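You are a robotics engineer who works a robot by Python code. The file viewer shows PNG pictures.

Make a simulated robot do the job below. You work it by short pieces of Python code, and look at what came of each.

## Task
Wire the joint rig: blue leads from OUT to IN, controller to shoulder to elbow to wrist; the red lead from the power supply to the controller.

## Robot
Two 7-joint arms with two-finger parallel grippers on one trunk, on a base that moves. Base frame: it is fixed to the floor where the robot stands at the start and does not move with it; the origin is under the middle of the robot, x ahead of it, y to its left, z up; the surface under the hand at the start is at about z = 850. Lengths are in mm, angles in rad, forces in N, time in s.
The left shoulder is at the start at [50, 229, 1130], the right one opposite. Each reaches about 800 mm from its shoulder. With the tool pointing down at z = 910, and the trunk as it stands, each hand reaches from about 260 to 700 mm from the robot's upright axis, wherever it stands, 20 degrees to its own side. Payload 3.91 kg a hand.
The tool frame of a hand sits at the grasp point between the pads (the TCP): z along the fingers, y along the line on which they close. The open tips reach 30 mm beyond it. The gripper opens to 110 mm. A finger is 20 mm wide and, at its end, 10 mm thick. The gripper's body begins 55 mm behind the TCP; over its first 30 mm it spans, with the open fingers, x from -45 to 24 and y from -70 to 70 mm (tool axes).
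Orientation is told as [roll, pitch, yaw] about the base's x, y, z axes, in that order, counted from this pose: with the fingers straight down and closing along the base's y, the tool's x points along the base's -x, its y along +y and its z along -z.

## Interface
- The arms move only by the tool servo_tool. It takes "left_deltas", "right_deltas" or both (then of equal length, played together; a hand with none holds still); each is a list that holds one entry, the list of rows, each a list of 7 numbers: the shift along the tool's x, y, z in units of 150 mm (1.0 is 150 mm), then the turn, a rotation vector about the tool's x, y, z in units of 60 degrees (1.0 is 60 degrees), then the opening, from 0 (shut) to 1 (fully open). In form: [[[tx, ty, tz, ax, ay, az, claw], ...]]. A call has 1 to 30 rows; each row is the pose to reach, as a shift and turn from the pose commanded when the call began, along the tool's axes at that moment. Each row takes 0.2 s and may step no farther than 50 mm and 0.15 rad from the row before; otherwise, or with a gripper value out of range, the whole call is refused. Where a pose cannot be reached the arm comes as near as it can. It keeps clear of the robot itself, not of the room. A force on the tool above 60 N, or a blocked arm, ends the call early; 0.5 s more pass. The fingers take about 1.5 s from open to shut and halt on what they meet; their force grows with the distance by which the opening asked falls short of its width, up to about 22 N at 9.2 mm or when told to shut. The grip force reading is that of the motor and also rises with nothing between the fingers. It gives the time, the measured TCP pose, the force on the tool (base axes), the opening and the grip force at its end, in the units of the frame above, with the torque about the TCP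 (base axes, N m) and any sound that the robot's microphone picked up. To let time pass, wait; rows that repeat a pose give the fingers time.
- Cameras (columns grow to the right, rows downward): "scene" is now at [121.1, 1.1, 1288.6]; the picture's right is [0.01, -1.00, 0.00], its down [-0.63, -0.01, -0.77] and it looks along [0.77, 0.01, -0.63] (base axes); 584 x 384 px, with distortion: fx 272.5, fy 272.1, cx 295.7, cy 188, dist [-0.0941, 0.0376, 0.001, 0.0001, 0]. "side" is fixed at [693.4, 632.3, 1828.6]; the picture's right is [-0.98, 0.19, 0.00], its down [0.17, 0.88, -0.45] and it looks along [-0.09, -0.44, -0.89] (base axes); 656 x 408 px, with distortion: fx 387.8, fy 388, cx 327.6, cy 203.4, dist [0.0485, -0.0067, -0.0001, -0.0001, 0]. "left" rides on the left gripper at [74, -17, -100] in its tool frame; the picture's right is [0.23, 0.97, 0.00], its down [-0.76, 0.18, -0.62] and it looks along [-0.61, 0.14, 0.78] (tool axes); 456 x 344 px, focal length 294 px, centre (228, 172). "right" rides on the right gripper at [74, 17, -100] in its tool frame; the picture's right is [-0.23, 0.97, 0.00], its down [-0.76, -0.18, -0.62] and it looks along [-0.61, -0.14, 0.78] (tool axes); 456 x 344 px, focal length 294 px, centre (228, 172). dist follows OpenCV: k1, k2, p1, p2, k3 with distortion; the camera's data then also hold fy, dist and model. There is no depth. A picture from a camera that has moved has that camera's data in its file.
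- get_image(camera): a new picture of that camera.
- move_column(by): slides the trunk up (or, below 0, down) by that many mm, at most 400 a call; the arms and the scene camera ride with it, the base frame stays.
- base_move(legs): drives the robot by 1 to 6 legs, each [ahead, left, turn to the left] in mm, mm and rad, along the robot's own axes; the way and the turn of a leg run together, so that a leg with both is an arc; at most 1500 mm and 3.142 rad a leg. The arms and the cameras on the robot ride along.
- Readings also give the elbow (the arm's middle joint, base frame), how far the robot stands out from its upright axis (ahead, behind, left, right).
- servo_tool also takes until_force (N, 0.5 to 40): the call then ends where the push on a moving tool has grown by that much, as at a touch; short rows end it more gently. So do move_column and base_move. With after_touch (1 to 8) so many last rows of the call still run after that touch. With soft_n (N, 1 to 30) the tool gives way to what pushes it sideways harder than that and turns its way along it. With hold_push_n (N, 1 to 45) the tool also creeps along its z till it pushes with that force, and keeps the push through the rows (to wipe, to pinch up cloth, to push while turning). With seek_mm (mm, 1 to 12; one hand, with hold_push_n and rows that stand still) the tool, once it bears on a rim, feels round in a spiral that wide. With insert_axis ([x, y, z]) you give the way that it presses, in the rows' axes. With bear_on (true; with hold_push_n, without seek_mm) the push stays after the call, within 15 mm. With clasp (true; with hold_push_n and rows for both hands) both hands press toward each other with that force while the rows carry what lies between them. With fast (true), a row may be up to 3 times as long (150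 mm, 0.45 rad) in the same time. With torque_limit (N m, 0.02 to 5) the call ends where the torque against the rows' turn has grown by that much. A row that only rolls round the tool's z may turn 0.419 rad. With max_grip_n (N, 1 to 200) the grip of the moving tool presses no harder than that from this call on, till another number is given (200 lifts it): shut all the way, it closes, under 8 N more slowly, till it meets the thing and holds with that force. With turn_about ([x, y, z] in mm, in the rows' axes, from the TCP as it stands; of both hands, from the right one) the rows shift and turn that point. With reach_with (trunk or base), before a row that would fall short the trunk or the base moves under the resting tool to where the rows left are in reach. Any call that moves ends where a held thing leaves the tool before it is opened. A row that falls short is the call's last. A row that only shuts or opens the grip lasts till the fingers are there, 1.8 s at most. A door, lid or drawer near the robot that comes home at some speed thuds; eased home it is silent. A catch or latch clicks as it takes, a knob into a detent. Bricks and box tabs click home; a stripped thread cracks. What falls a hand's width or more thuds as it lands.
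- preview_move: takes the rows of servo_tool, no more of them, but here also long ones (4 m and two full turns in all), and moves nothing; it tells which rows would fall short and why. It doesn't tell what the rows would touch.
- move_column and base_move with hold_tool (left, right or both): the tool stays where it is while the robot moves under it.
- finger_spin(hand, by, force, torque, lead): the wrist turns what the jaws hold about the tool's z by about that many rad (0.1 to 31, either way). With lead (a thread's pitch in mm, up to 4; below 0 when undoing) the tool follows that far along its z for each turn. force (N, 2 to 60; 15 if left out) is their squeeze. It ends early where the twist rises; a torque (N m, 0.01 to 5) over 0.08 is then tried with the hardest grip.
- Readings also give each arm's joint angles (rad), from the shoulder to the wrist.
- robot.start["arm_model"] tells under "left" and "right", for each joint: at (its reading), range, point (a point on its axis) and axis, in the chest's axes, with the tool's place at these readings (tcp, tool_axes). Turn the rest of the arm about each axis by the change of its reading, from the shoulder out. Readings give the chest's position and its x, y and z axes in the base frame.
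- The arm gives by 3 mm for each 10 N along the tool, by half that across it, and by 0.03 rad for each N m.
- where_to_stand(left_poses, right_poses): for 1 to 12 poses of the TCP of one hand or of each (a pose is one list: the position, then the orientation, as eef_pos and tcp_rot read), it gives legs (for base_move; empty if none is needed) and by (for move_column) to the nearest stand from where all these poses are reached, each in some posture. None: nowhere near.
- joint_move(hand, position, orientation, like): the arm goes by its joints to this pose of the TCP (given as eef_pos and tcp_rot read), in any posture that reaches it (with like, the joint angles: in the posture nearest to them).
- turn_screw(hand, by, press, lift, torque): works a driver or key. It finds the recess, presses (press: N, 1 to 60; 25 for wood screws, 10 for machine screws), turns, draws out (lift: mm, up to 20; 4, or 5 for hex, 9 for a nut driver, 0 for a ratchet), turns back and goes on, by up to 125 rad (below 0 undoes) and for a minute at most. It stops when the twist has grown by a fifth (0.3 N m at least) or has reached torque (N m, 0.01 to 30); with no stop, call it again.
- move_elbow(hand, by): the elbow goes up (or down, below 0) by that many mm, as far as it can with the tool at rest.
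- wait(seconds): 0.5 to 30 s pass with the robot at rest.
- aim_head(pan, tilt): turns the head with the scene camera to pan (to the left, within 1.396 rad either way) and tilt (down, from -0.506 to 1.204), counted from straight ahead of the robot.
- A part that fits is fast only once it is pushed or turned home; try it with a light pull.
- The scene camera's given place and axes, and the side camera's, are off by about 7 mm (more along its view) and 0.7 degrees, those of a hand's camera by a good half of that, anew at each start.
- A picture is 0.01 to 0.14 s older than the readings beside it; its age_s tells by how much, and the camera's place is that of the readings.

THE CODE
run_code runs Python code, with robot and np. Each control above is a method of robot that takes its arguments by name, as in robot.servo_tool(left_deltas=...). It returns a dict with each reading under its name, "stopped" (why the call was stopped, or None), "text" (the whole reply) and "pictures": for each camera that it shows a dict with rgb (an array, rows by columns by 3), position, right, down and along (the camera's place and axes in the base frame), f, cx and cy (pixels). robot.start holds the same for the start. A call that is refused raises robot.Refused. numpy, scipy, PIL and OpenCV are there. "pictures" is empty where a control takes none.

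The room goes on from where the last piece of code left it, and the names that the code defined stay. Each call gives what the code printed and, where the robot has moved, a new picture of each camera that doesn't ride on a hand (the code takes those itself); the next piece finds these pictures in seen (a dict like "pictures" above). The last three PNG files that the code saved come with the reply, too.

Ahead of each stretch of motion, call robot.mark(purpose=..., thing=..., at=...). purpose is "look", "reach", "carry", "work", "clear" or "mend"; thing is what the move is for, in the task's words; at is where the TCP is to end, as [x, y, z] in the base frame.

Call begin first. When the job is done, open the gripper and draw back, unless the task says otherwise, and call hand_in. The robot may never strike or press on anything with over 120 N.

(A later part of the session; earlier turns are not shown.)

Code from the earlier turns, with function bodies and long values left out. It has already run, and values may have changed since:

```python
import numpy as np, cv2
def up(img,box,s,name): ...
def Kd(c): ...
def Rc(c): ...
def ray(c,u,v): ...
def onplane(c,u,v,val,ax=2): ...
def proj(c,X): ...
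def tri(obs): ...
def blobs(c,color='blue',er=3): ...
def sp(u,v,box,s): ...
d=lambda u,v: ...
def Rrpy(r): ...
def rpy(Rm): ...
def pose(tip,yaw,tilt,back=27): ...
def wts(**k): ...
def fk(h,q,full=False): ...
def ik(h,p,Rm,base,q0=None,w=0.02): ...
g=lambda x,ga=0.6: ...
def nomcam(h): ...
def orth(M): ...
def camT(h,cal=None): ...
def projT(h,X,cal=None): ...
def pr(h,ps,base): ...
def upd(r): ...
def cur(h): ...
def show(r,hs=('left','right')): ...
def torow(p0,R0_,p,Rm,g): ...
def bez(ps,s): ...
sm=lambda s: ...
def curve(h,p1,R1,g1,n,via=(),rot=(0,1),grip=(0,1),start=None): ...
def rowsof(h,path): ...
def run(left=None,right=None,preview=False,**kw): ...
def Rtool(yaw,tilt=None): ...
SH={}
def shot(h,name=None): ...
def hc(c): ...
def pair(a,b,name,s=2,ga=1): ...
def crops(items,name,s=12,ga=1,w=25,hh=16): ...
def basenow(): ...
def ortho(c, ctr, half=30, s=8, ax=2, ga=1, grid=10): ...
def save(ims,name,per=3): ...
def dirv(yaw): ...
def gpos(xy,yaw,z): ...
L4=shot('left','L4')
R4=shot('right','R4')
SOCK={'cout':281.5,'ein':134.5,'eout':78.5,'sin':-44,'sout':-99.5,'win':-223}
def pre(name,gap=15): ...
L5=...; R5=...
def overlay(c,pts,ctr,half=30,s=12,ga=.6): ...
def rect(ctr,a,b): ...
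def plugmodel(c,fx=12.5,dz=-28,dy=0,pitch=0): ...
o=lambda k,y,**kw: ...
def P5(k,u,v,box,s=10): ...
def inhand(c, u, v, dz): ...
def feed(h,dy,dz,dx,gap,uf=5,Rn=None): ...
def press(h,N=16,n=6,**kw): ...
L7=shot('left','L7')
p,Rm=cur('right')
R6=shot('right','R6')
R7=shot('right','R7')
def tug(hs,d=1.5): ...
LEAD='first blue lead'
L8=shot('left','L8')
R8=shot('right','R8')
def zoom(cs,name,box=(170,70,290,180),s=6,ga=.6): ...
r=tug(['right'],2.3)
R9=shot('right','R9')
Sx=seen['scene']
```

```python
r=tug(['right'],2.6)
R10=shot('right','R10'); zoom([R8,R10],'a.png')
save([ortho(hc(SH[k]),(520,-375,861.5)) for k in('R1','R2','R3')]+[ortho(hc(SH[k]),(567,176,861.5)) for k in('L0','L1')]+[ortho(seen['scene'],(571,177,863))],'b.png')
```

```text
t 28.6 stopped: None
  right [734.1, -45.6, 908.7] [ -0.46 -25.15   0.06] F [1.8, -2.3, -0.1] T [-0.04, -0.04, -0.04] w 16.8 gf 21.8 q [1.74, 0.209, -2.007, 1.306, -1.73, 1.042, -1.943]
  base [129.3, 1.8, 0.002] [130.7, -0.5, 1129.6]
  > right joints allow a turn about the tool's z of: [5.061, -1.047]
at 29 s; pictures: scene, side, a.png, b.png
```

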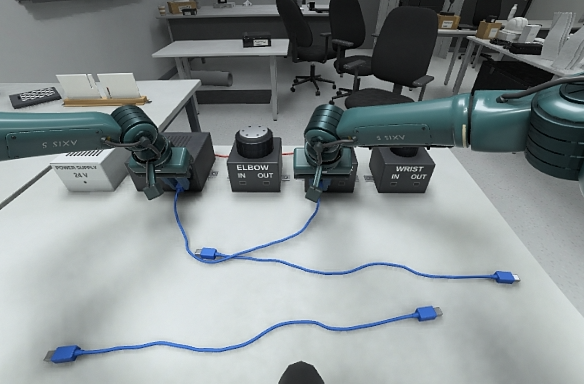

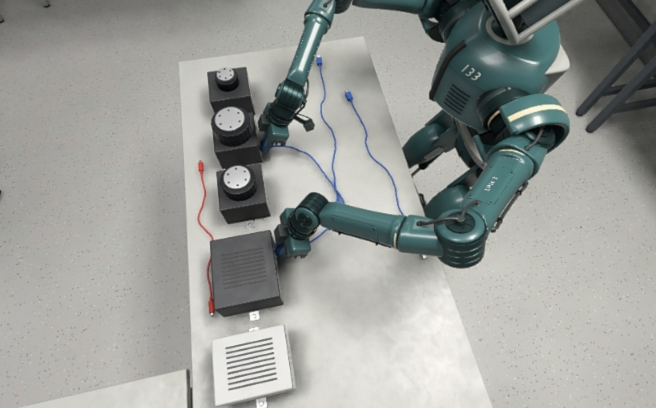

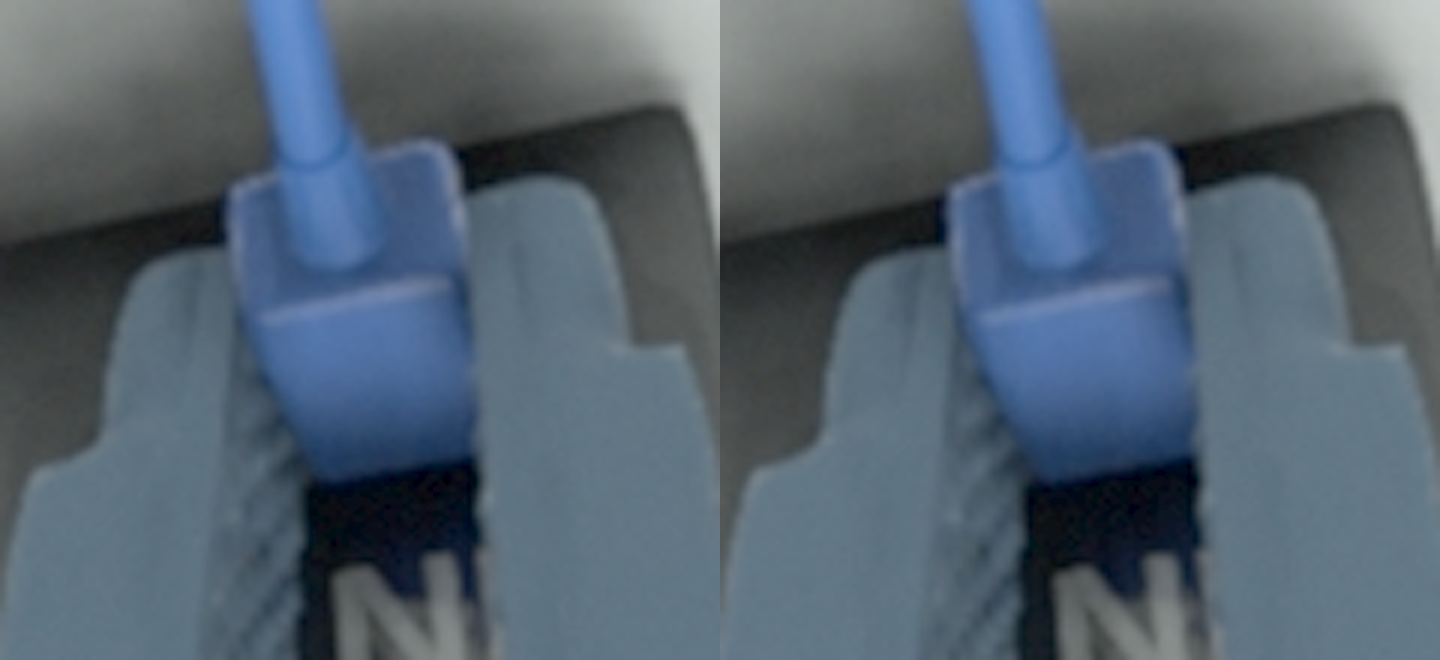

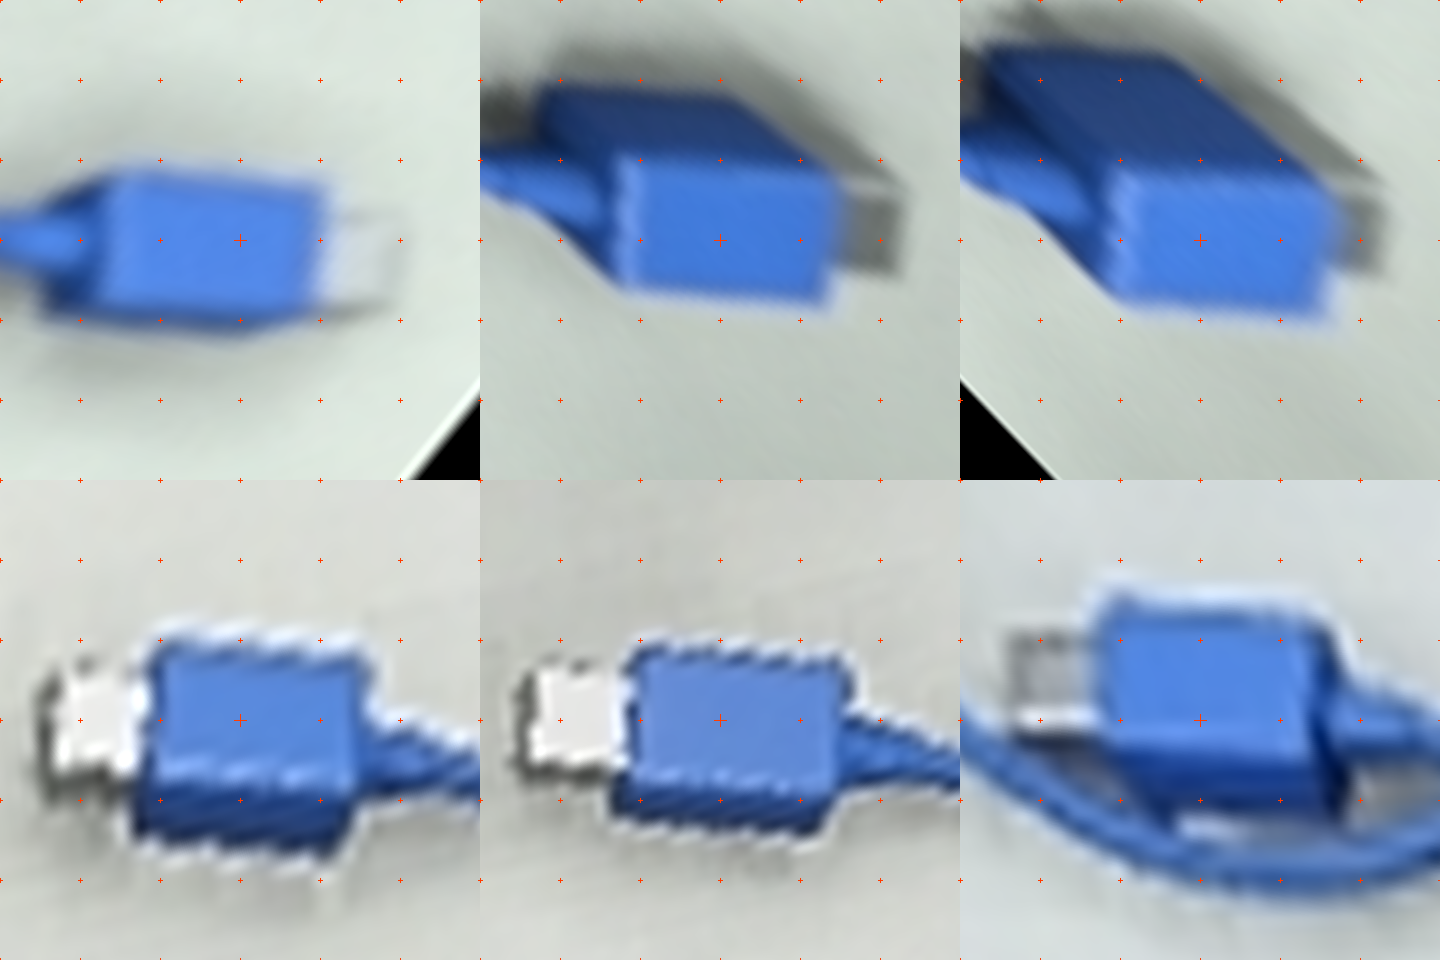

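```python
def release(hs,op=0.3,d=(-22,0,45)):
    a={}
    for h in hs:
        p,Rm=cur(h); a[h]=[(p,Rm,op)]+curve(h,p+np.array(d),Rm,op,4,start=(p,Rm,op))
    robot.mark(purpose='clear',thing=LEAD,at=[float(x) for x in a[hs[0]][-1][0]])
    return run(**a)
r=release(['left','right'])
if r['stopped'] is None:
    L11=shot('left','L11');R11=shot('right','R11'); pair(L11,R11,'b.png',ga=.7)
    gl=gpos((568,174.5),85.5,910); gr=gpos((521,-376.5),-94.5,910)
    pl=curve('left',gl,Rtool(85.5),0.3,19,via=[[660,275,985],[570,165,975]],rot=(.05,.92))
    pr_=curve('right',gr,Rtool(-94.5),0.3,19,via=[[650,-70,995],[525,-350,985]],rot=(.05,.92))
    r=run(left=pl,right=pr_,preview=True)
    if 'every row' in r['text']:
        robot.mark(purpose='reach',thing='both plugs of the second blue lead',at=[float(x) for x in gl])
        run(left=pl,right=pr_)
        L12=shot('left','L12'); R12=shot('right','R12'); pair(L12,R12,'a.png',ga=.7)
        save([ortho(hc(L12),(568,174.5,861),ga=.7),ortho(hc(L12),(568,174.5,852),ga=.7),ortho(hc(R12),(521,-376.5,861),ga=.7)],'c.png')
```

```text
t 30.3 stopped: None
  left [710.4, 281.3, 952.5] [  0.52 -24.24   0.06] F [-0.2, 0.5, -0.6] T [0.01, 0.01, -0.02] w 32.7 gf 0.0 q [1.909, 0.831, -2.075, 1.592, -1.658, 1.014, -2.339]
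  right [709.7, -45.0, 953.7] [ -0.4  -25.21   0.46] F [-0.4, 0.5, 0.3] T [0.02, 0.01, 0.01] w 32.7 gf 0.1 q [1.836, 0.264, -1.97, 1.443, -1.698, 1.114, -1.904]
  base [129.2, 1.8, 0.002] [130.4, -0.3, 1129.6]
  > left joints allow a turn about the tool's z of: [0.524, -5.236]
  > right joints allow a turn about the tool's z of: [5.411, -1.047]
every row is in reach
t 34.6 stopped: None
  left [567.0, 162.5, 909.0] [ -0.23 -24.81  85.37] F [0.6, 0.5, 0.4] T [0.01, -0.01, 0.04] w 32.7 gf 0.1 q [1.862, 0.417, -2.087, 1.799, -1.539, 1.539, -0.344]
  right [521.4, -363.9, 907.3] [ -0.46 -24.69 -94.48] F [0.7, 0.2, -0.3] T [-0.03, 0.01, 0.03] w 32.7 gf 0.1 q [1.932, 1.075, -2.176, 2.026, -1.772, 1.607, -0.562]
  base [129.2, 1.8, 0.002] [130.6, -0.4, 1132.0]
  > left joints allow a turn about the tool's z of: [2.618, -3.316]
  > right joints allow a turn about the tool's z of: [3.491, -2.443]
at 35 s; pictures: scene, side, b.png, a.png, c.png
```

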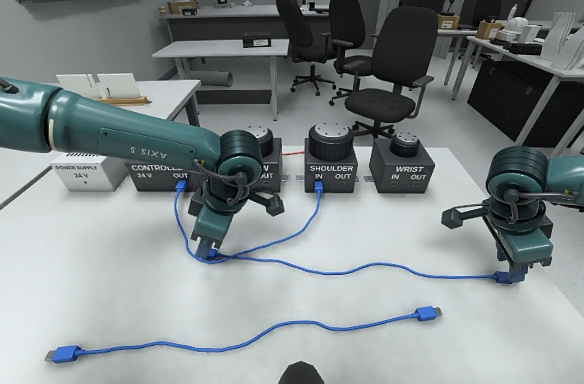

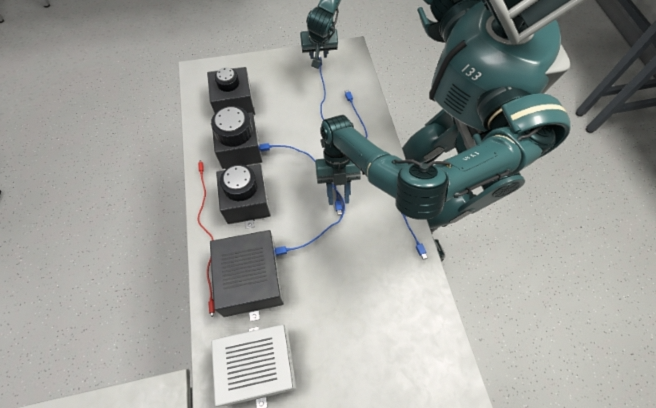

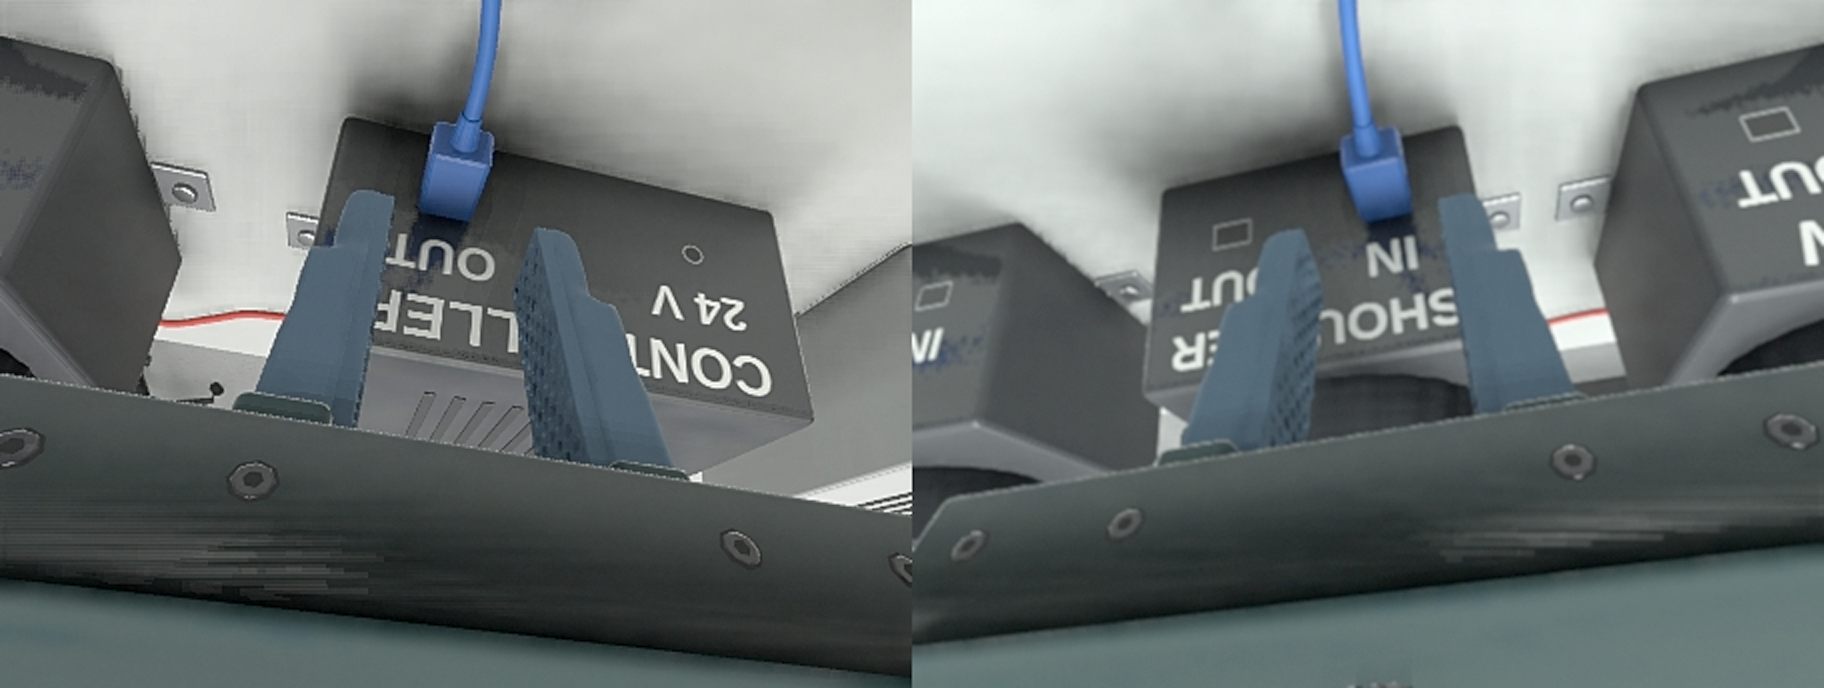

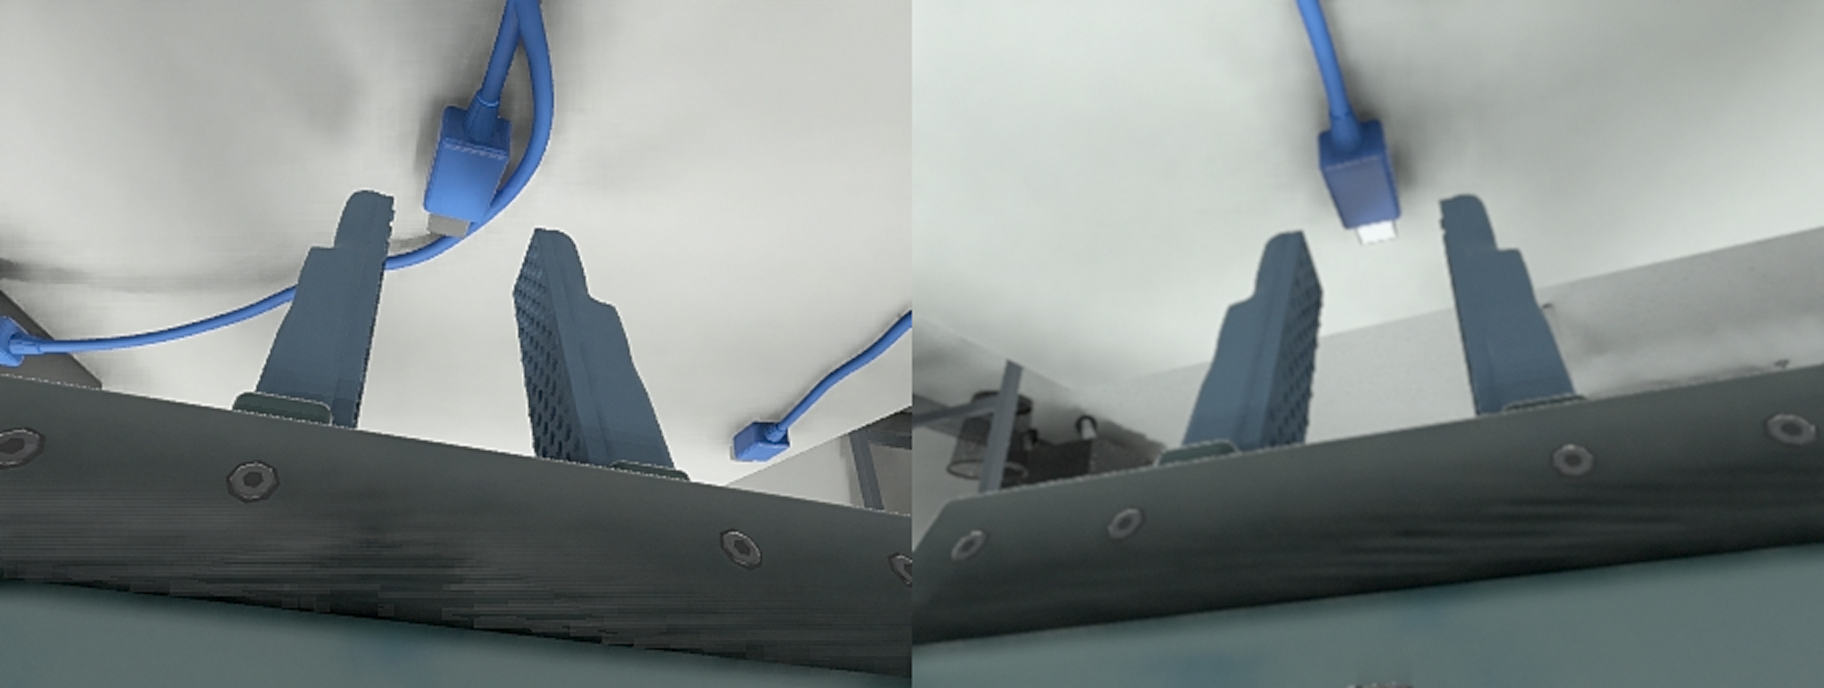

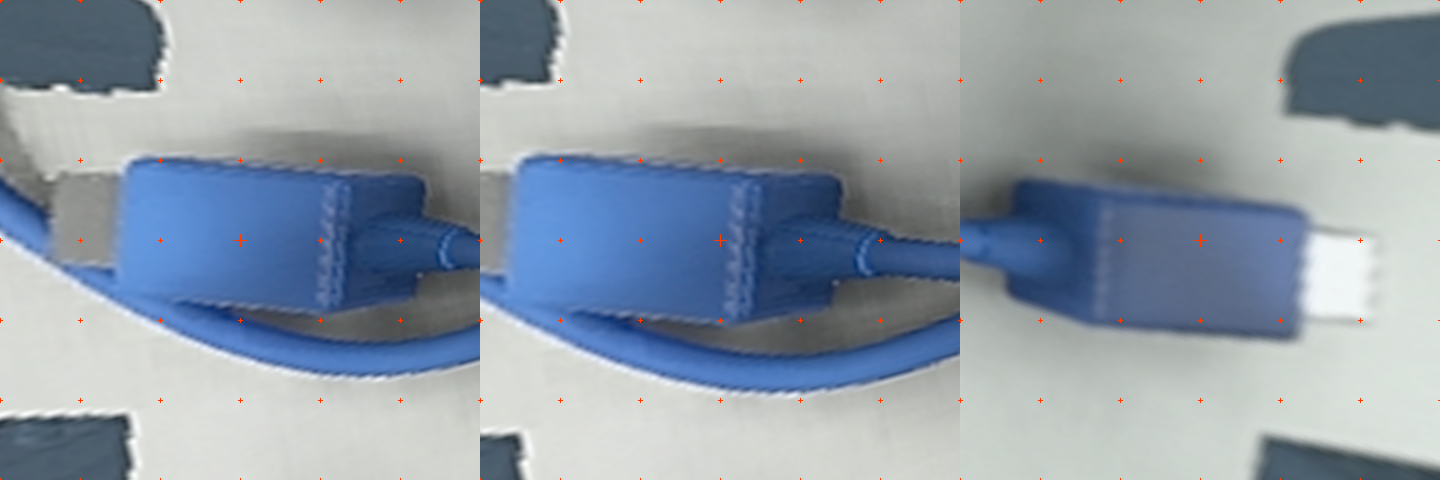

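```python
yl,yr=85.1,-94.2
g0=gpos((568.6,175.4),yl,888.2); side=dirv(yl-90)
gl=g0+14*side; gl[2]=883.2
gr=gpos((517.9,-376.4),yr,882.6)
Rl_,Rr_=Rtool(yl),Rtool(yr); op=22.5/110
pl=curve('left',g0+[0,0,1],Rl_,op,4,grip=(0,.4))
pl+=[(g0+3*side,Rl_,op),(g0+8*side,Rl_,op),(g0+12.5*side+[0,0,-1.5],Rl_,op),(gl,Rl_,op),(gl,Rl_,0)]
pr_=curve('right',gr,Rr_,0.24,8)+[(gr,Rr_,0)]
robot.mark(purpose='reach',thing='both plugs of the second blue lead',at=[float(x) for x in gl])
run(left=pl,right=pr_)
L13=shot('left','L13'); R13=shot('right','R13'); pair(L13,R13,'a.png',ga=.7)
zoom([L5,R5,L13,R13],'b.png')
```

```text
t 37.0 stopped: None
  left [581.3, 160.4, 884.4] [  0.   -25.38  85.2 ] F [0.4, -0.2, -0.2] T [-0.02, 0.01, 0.01] w 17.0 gf 21.3 q [1.803, 0.382, -2.108, 1.721, -1.578, 1.511, -0.367]
  right [519.5, -363.1, 883.3] [  0.17 -25.27 -94.19] F [-0.6, -1.8, 0.8] T [-0.01, 0.0, 0.03] w 17.1 gf 21.8 q [1.871, 1.065, -2.196, 2.026, -1.833, 1.56, -0.529]
  base [129.2, 1.8, 0.002] [130.5, -0.4, 1132.1]
  > left joints allow a turn about the tool's z of: [2.618, -3.316]
  > right joints allow a turn about the tool's z of: [3.491, -2.443]
at 37 s; pictures: scene, side, a.png, b.png
```

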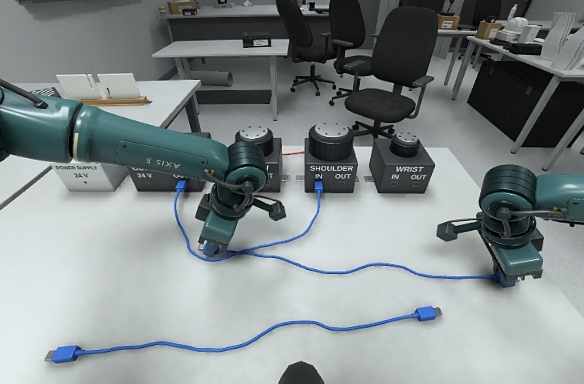

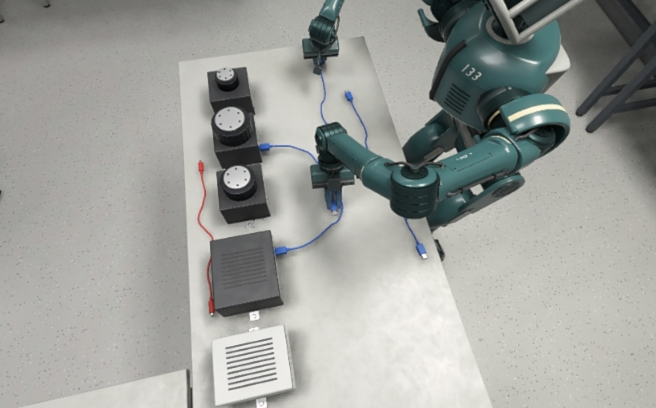

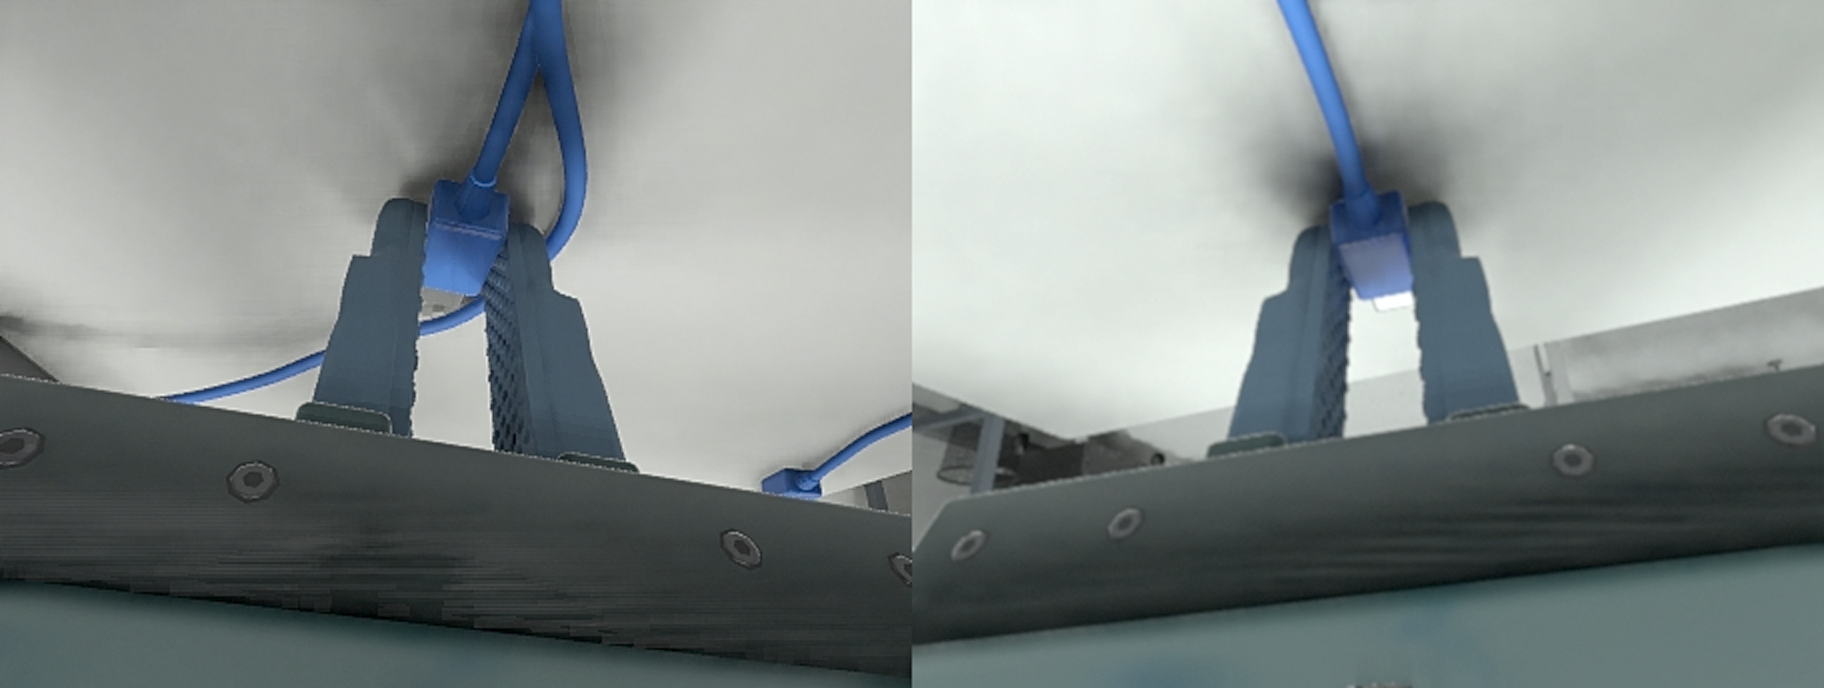

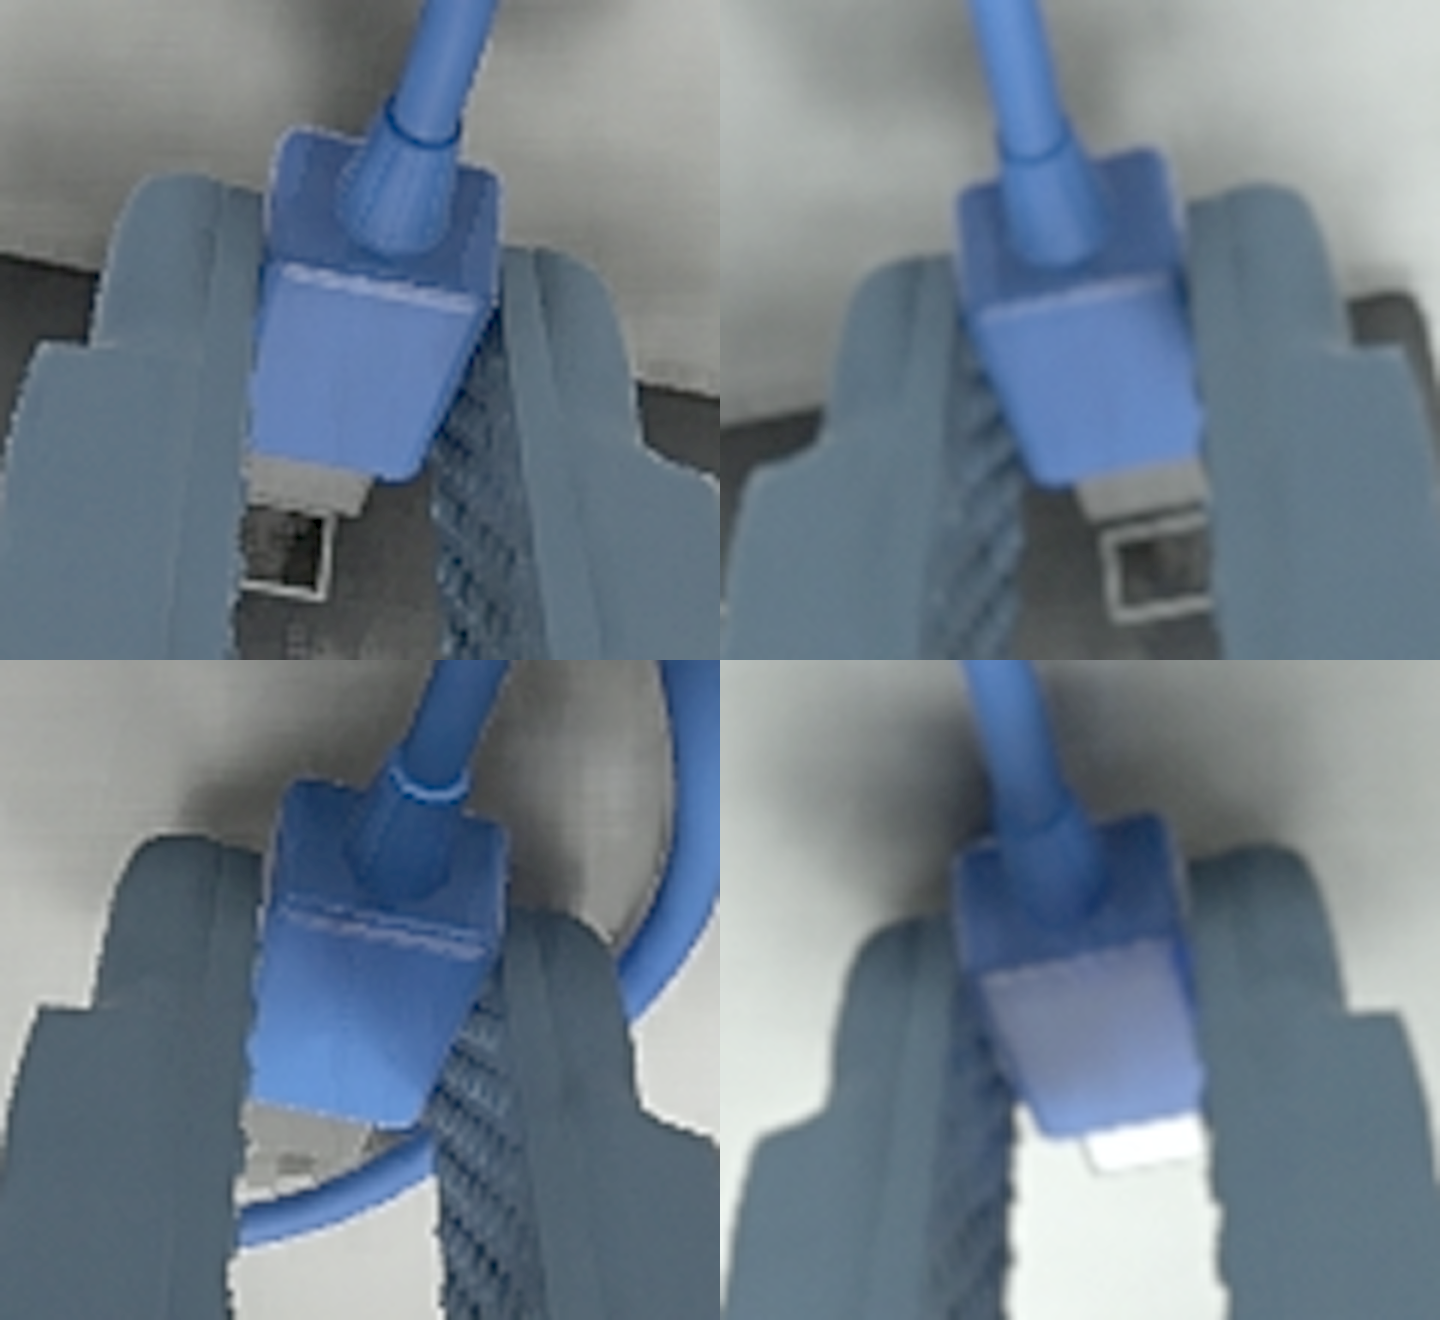

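```python
LEAD='second blue lead'
X0=758.5; ZS=880.6
SOCK.update(sout=-100.3,ein=134.3)
a=pre('ein',14)+[0,-0.4,-0.4]; b=pre('sout',14)+[0,0.5,-0.4]
pl=curve('left',a,Rtool(0),0,20,via=[[590,150,912],[660,134,912]],rot=(0.12,0.92))
pr_=curve('right',b,Rtool(0),0,20,via=[[535,-330,940],[640,-105,925]],rot=(0.12,0.92))
r=run(left=pl,right=pr_,preview=True)
if 'every row' in r['text']:
    robot.mark(purpose='carry',thing='second blue lead to shoulder OUT and elbow IN',at=[float(x) for x in b])
    run(left=pl,right=pr_)
    L14=shot('left','L14'); R14=shot('right','R14'); pair(L14,R14,'a.png',ga=.7)
    zoom([L5,R5,L14,R14],'b.png')
    o=lambda k,y,**kw: ortho(hc(SH[k]),(757.5,y,881.4),half=20,s=10,ax=0,ga=.5,grid=5,**kw)
    save([o('L14',134.5),o('L14',78.5),o('R14',-99.5),o('R14',-223)],'c.png',4)
```

```text
every row is in reach
Traceback (most recent call last):
  File "code28", line 11, in <module>
    run(left=pl,right=pr_)
    ~~~^^^^^^^^^^^^^^^^^^^
  File "code8", line 41, in run
    r=upd(robot.servo_tool(**a,**kw))
          ~~~~~~~~~~~~~~~~^^^^^^^^^^
Refused: row 10 steps farther than a row can; nothing moved
at 37 s; pictures: scene, side
```

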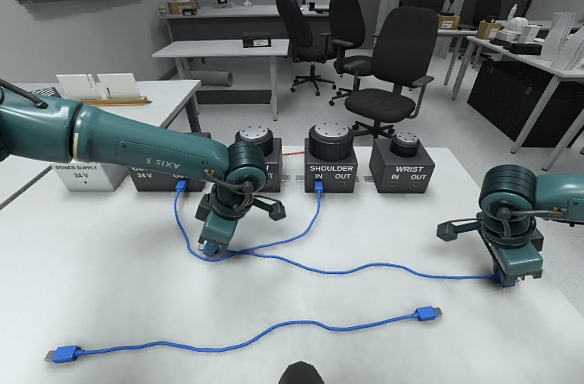

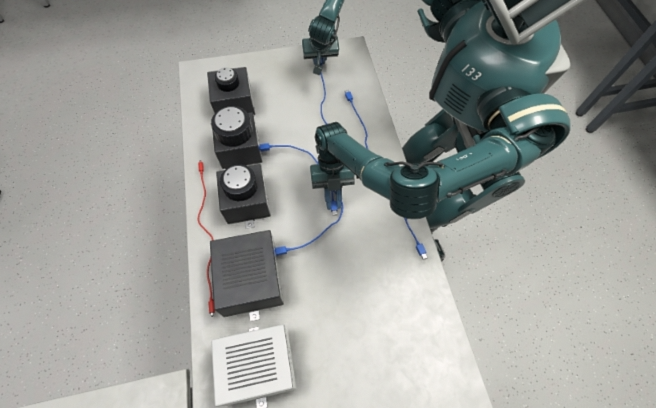

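```python
pl=curve('left',a,Rtool(0),0,22,via=[[590,150,912],[660,134,912]],rot=(0.1,0.93))
pr_=curve('right',b,Rtool(0),0,22,via=[[535,-330,940],[640,-105,925]],rot=(0.1,0.93))
robot.mark(purpose='carry',thing='second blue lead to shoulder OUT and elbow IN',at=[float(x) for x in b])
run(left=pl,right=pr_)
L14=shot('left','L14'); R14=shot('right','R14'); pair(L14,R14,'a.png',ga=.7)
zoom([L5,R5,L14,R14],'b.png')
o=lambda k,y,**kw: ortho(hc(SH[k]),(757.5,y,881.4),half=20,s=10,ax=0,ga=.5,grid=5,**kw)
save([o('L14',134.5),o('L14',78.5),o('R14',-99.5),o('R14',-223)],'c.png',4)
```

```text
t 39.4 stopped: stopped in row 10 (right hand): the held thing left the tool; the commanded pose is now the measured one
  left [606.3, 149.9, 902.7] [  0.11 -24.98  63.37] F [-0.2, -0.1, 0.7] T [-0.02, 0.03, 0.0] w 16.9 gf 21.1 q [1.855, 0.384, -2.105, 1.749, -1.67, 1.442, -0.698]
  right [557.1, -286.5, 918.7] [ -0.17 -25.38 -69.84] F [-0.2, -0.4, -0.2] T [-0.03, 0.01, -0.01] w 0.0 gf 15.4 q [1.892, 0.871, -2.096, 2.046, -1.824, 1.553, -0.756]
  base [129.2, 1.8, 0.002] [130.6, -0.4, 1131.8]
  > left joints allow a turn about the tool's z of: [2.269, -3.665]
  > right joints allow a turn about the tool's z of: [3.84, -2.269]
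  > stopped in row 10 (right hand): the held thing left the tool; the commanded pose is now the measured one
at 39 s; pictures: scene, side, a.png, b.png, c.png
```

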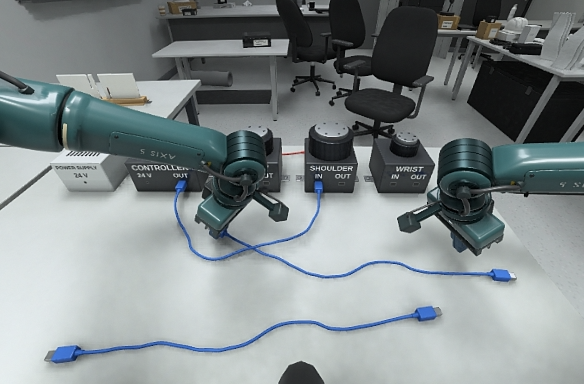

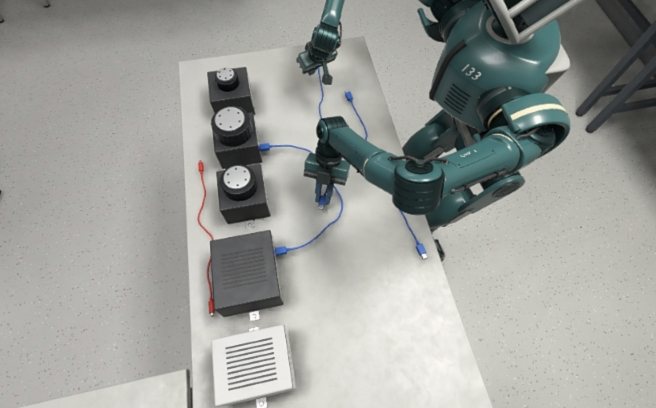

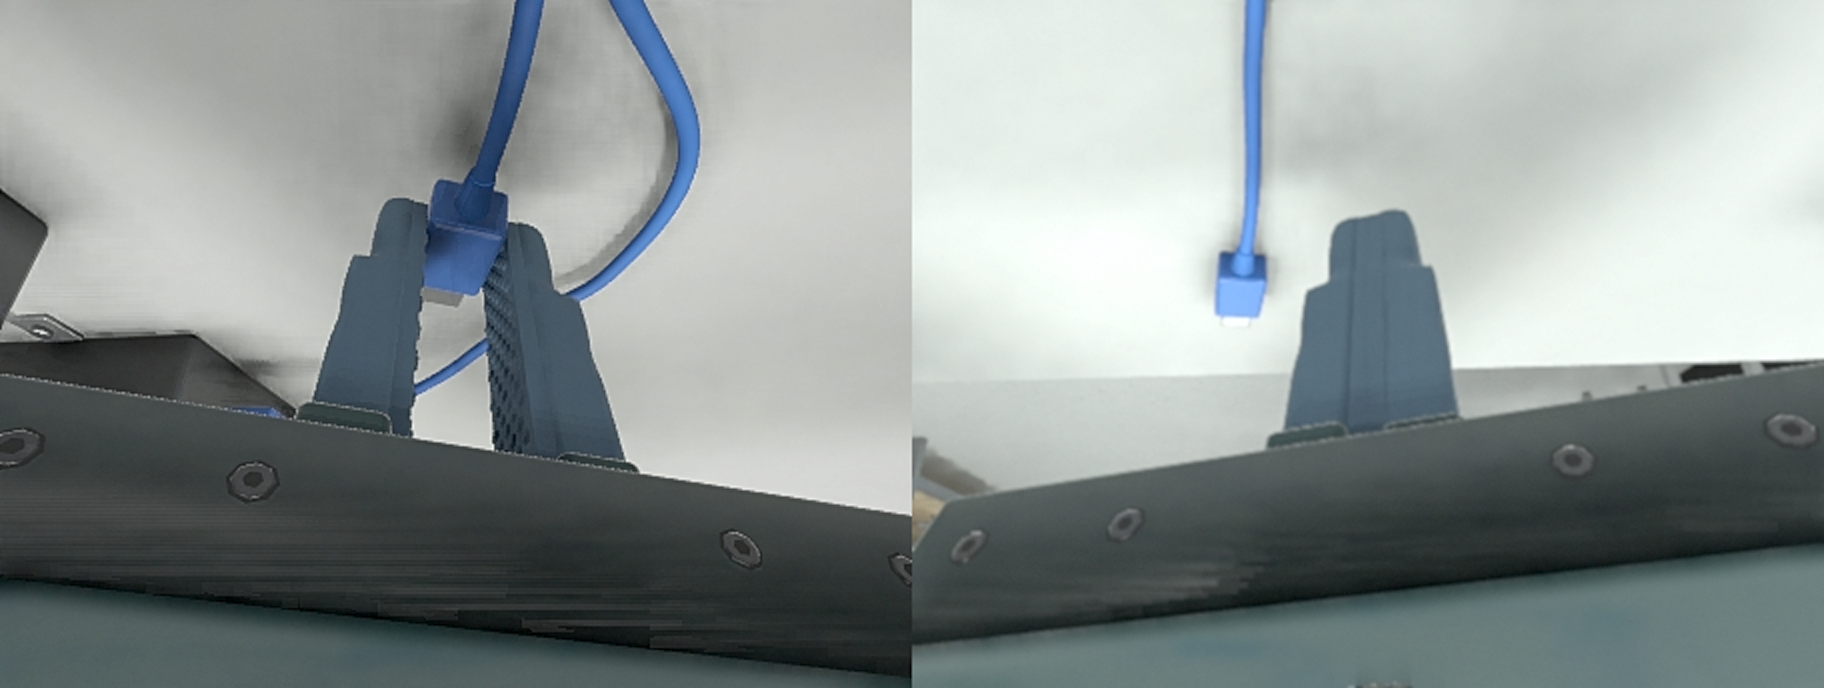

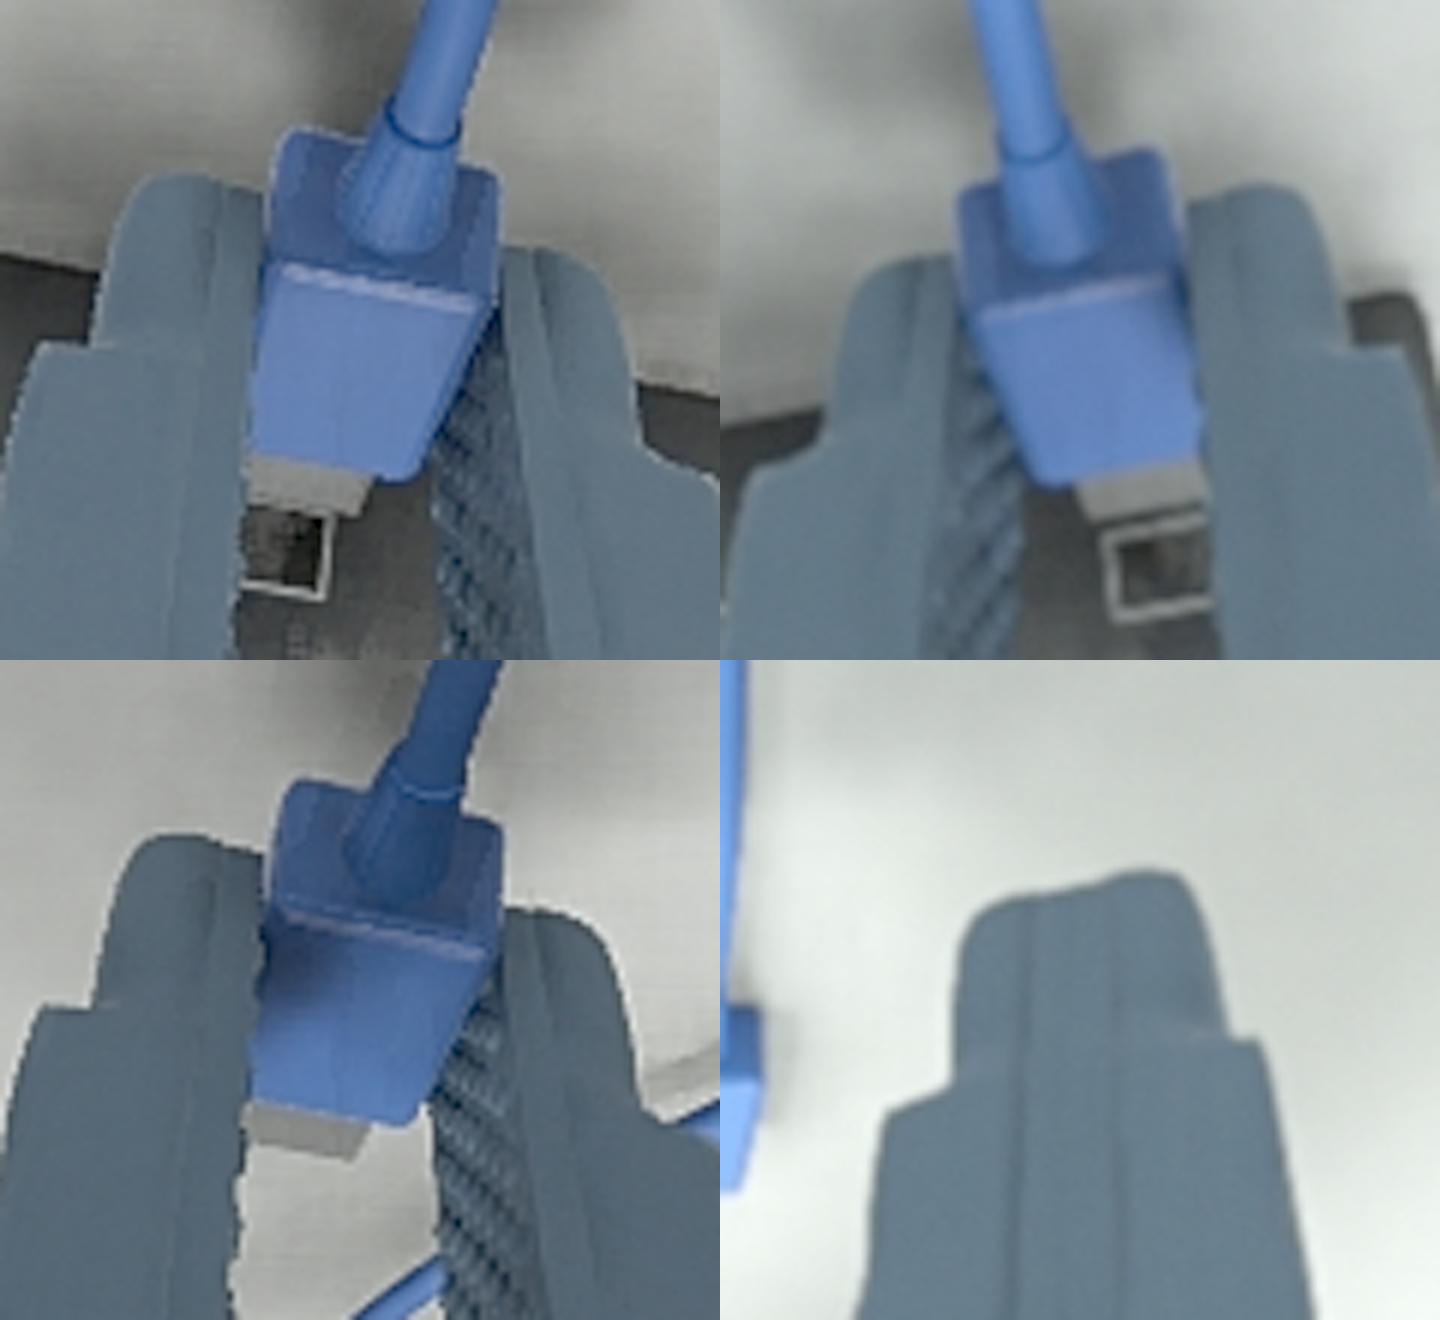

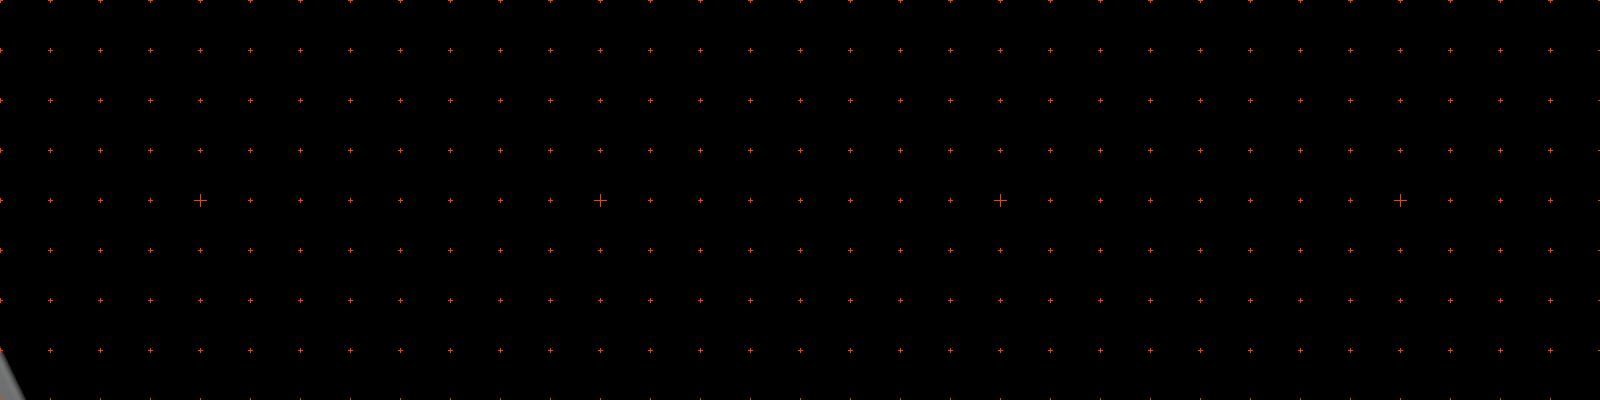

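```python
c=hc(R14); print(onplane(c,164,146,861.3))
ctr=onplane(c,164,146,861.3)
save([ortho(c,ctr,ga=.8),ortho(seen['scene'],ctr+[3,-2,1])],'a.png',2)
zoom([R4,R13,L4,L13],'b.png',box=(195,85,275,165),s=9)
```

```text
[ 523.72 -367.94  861.3 ]
at 39 s; pictures: a.png, b.png
```

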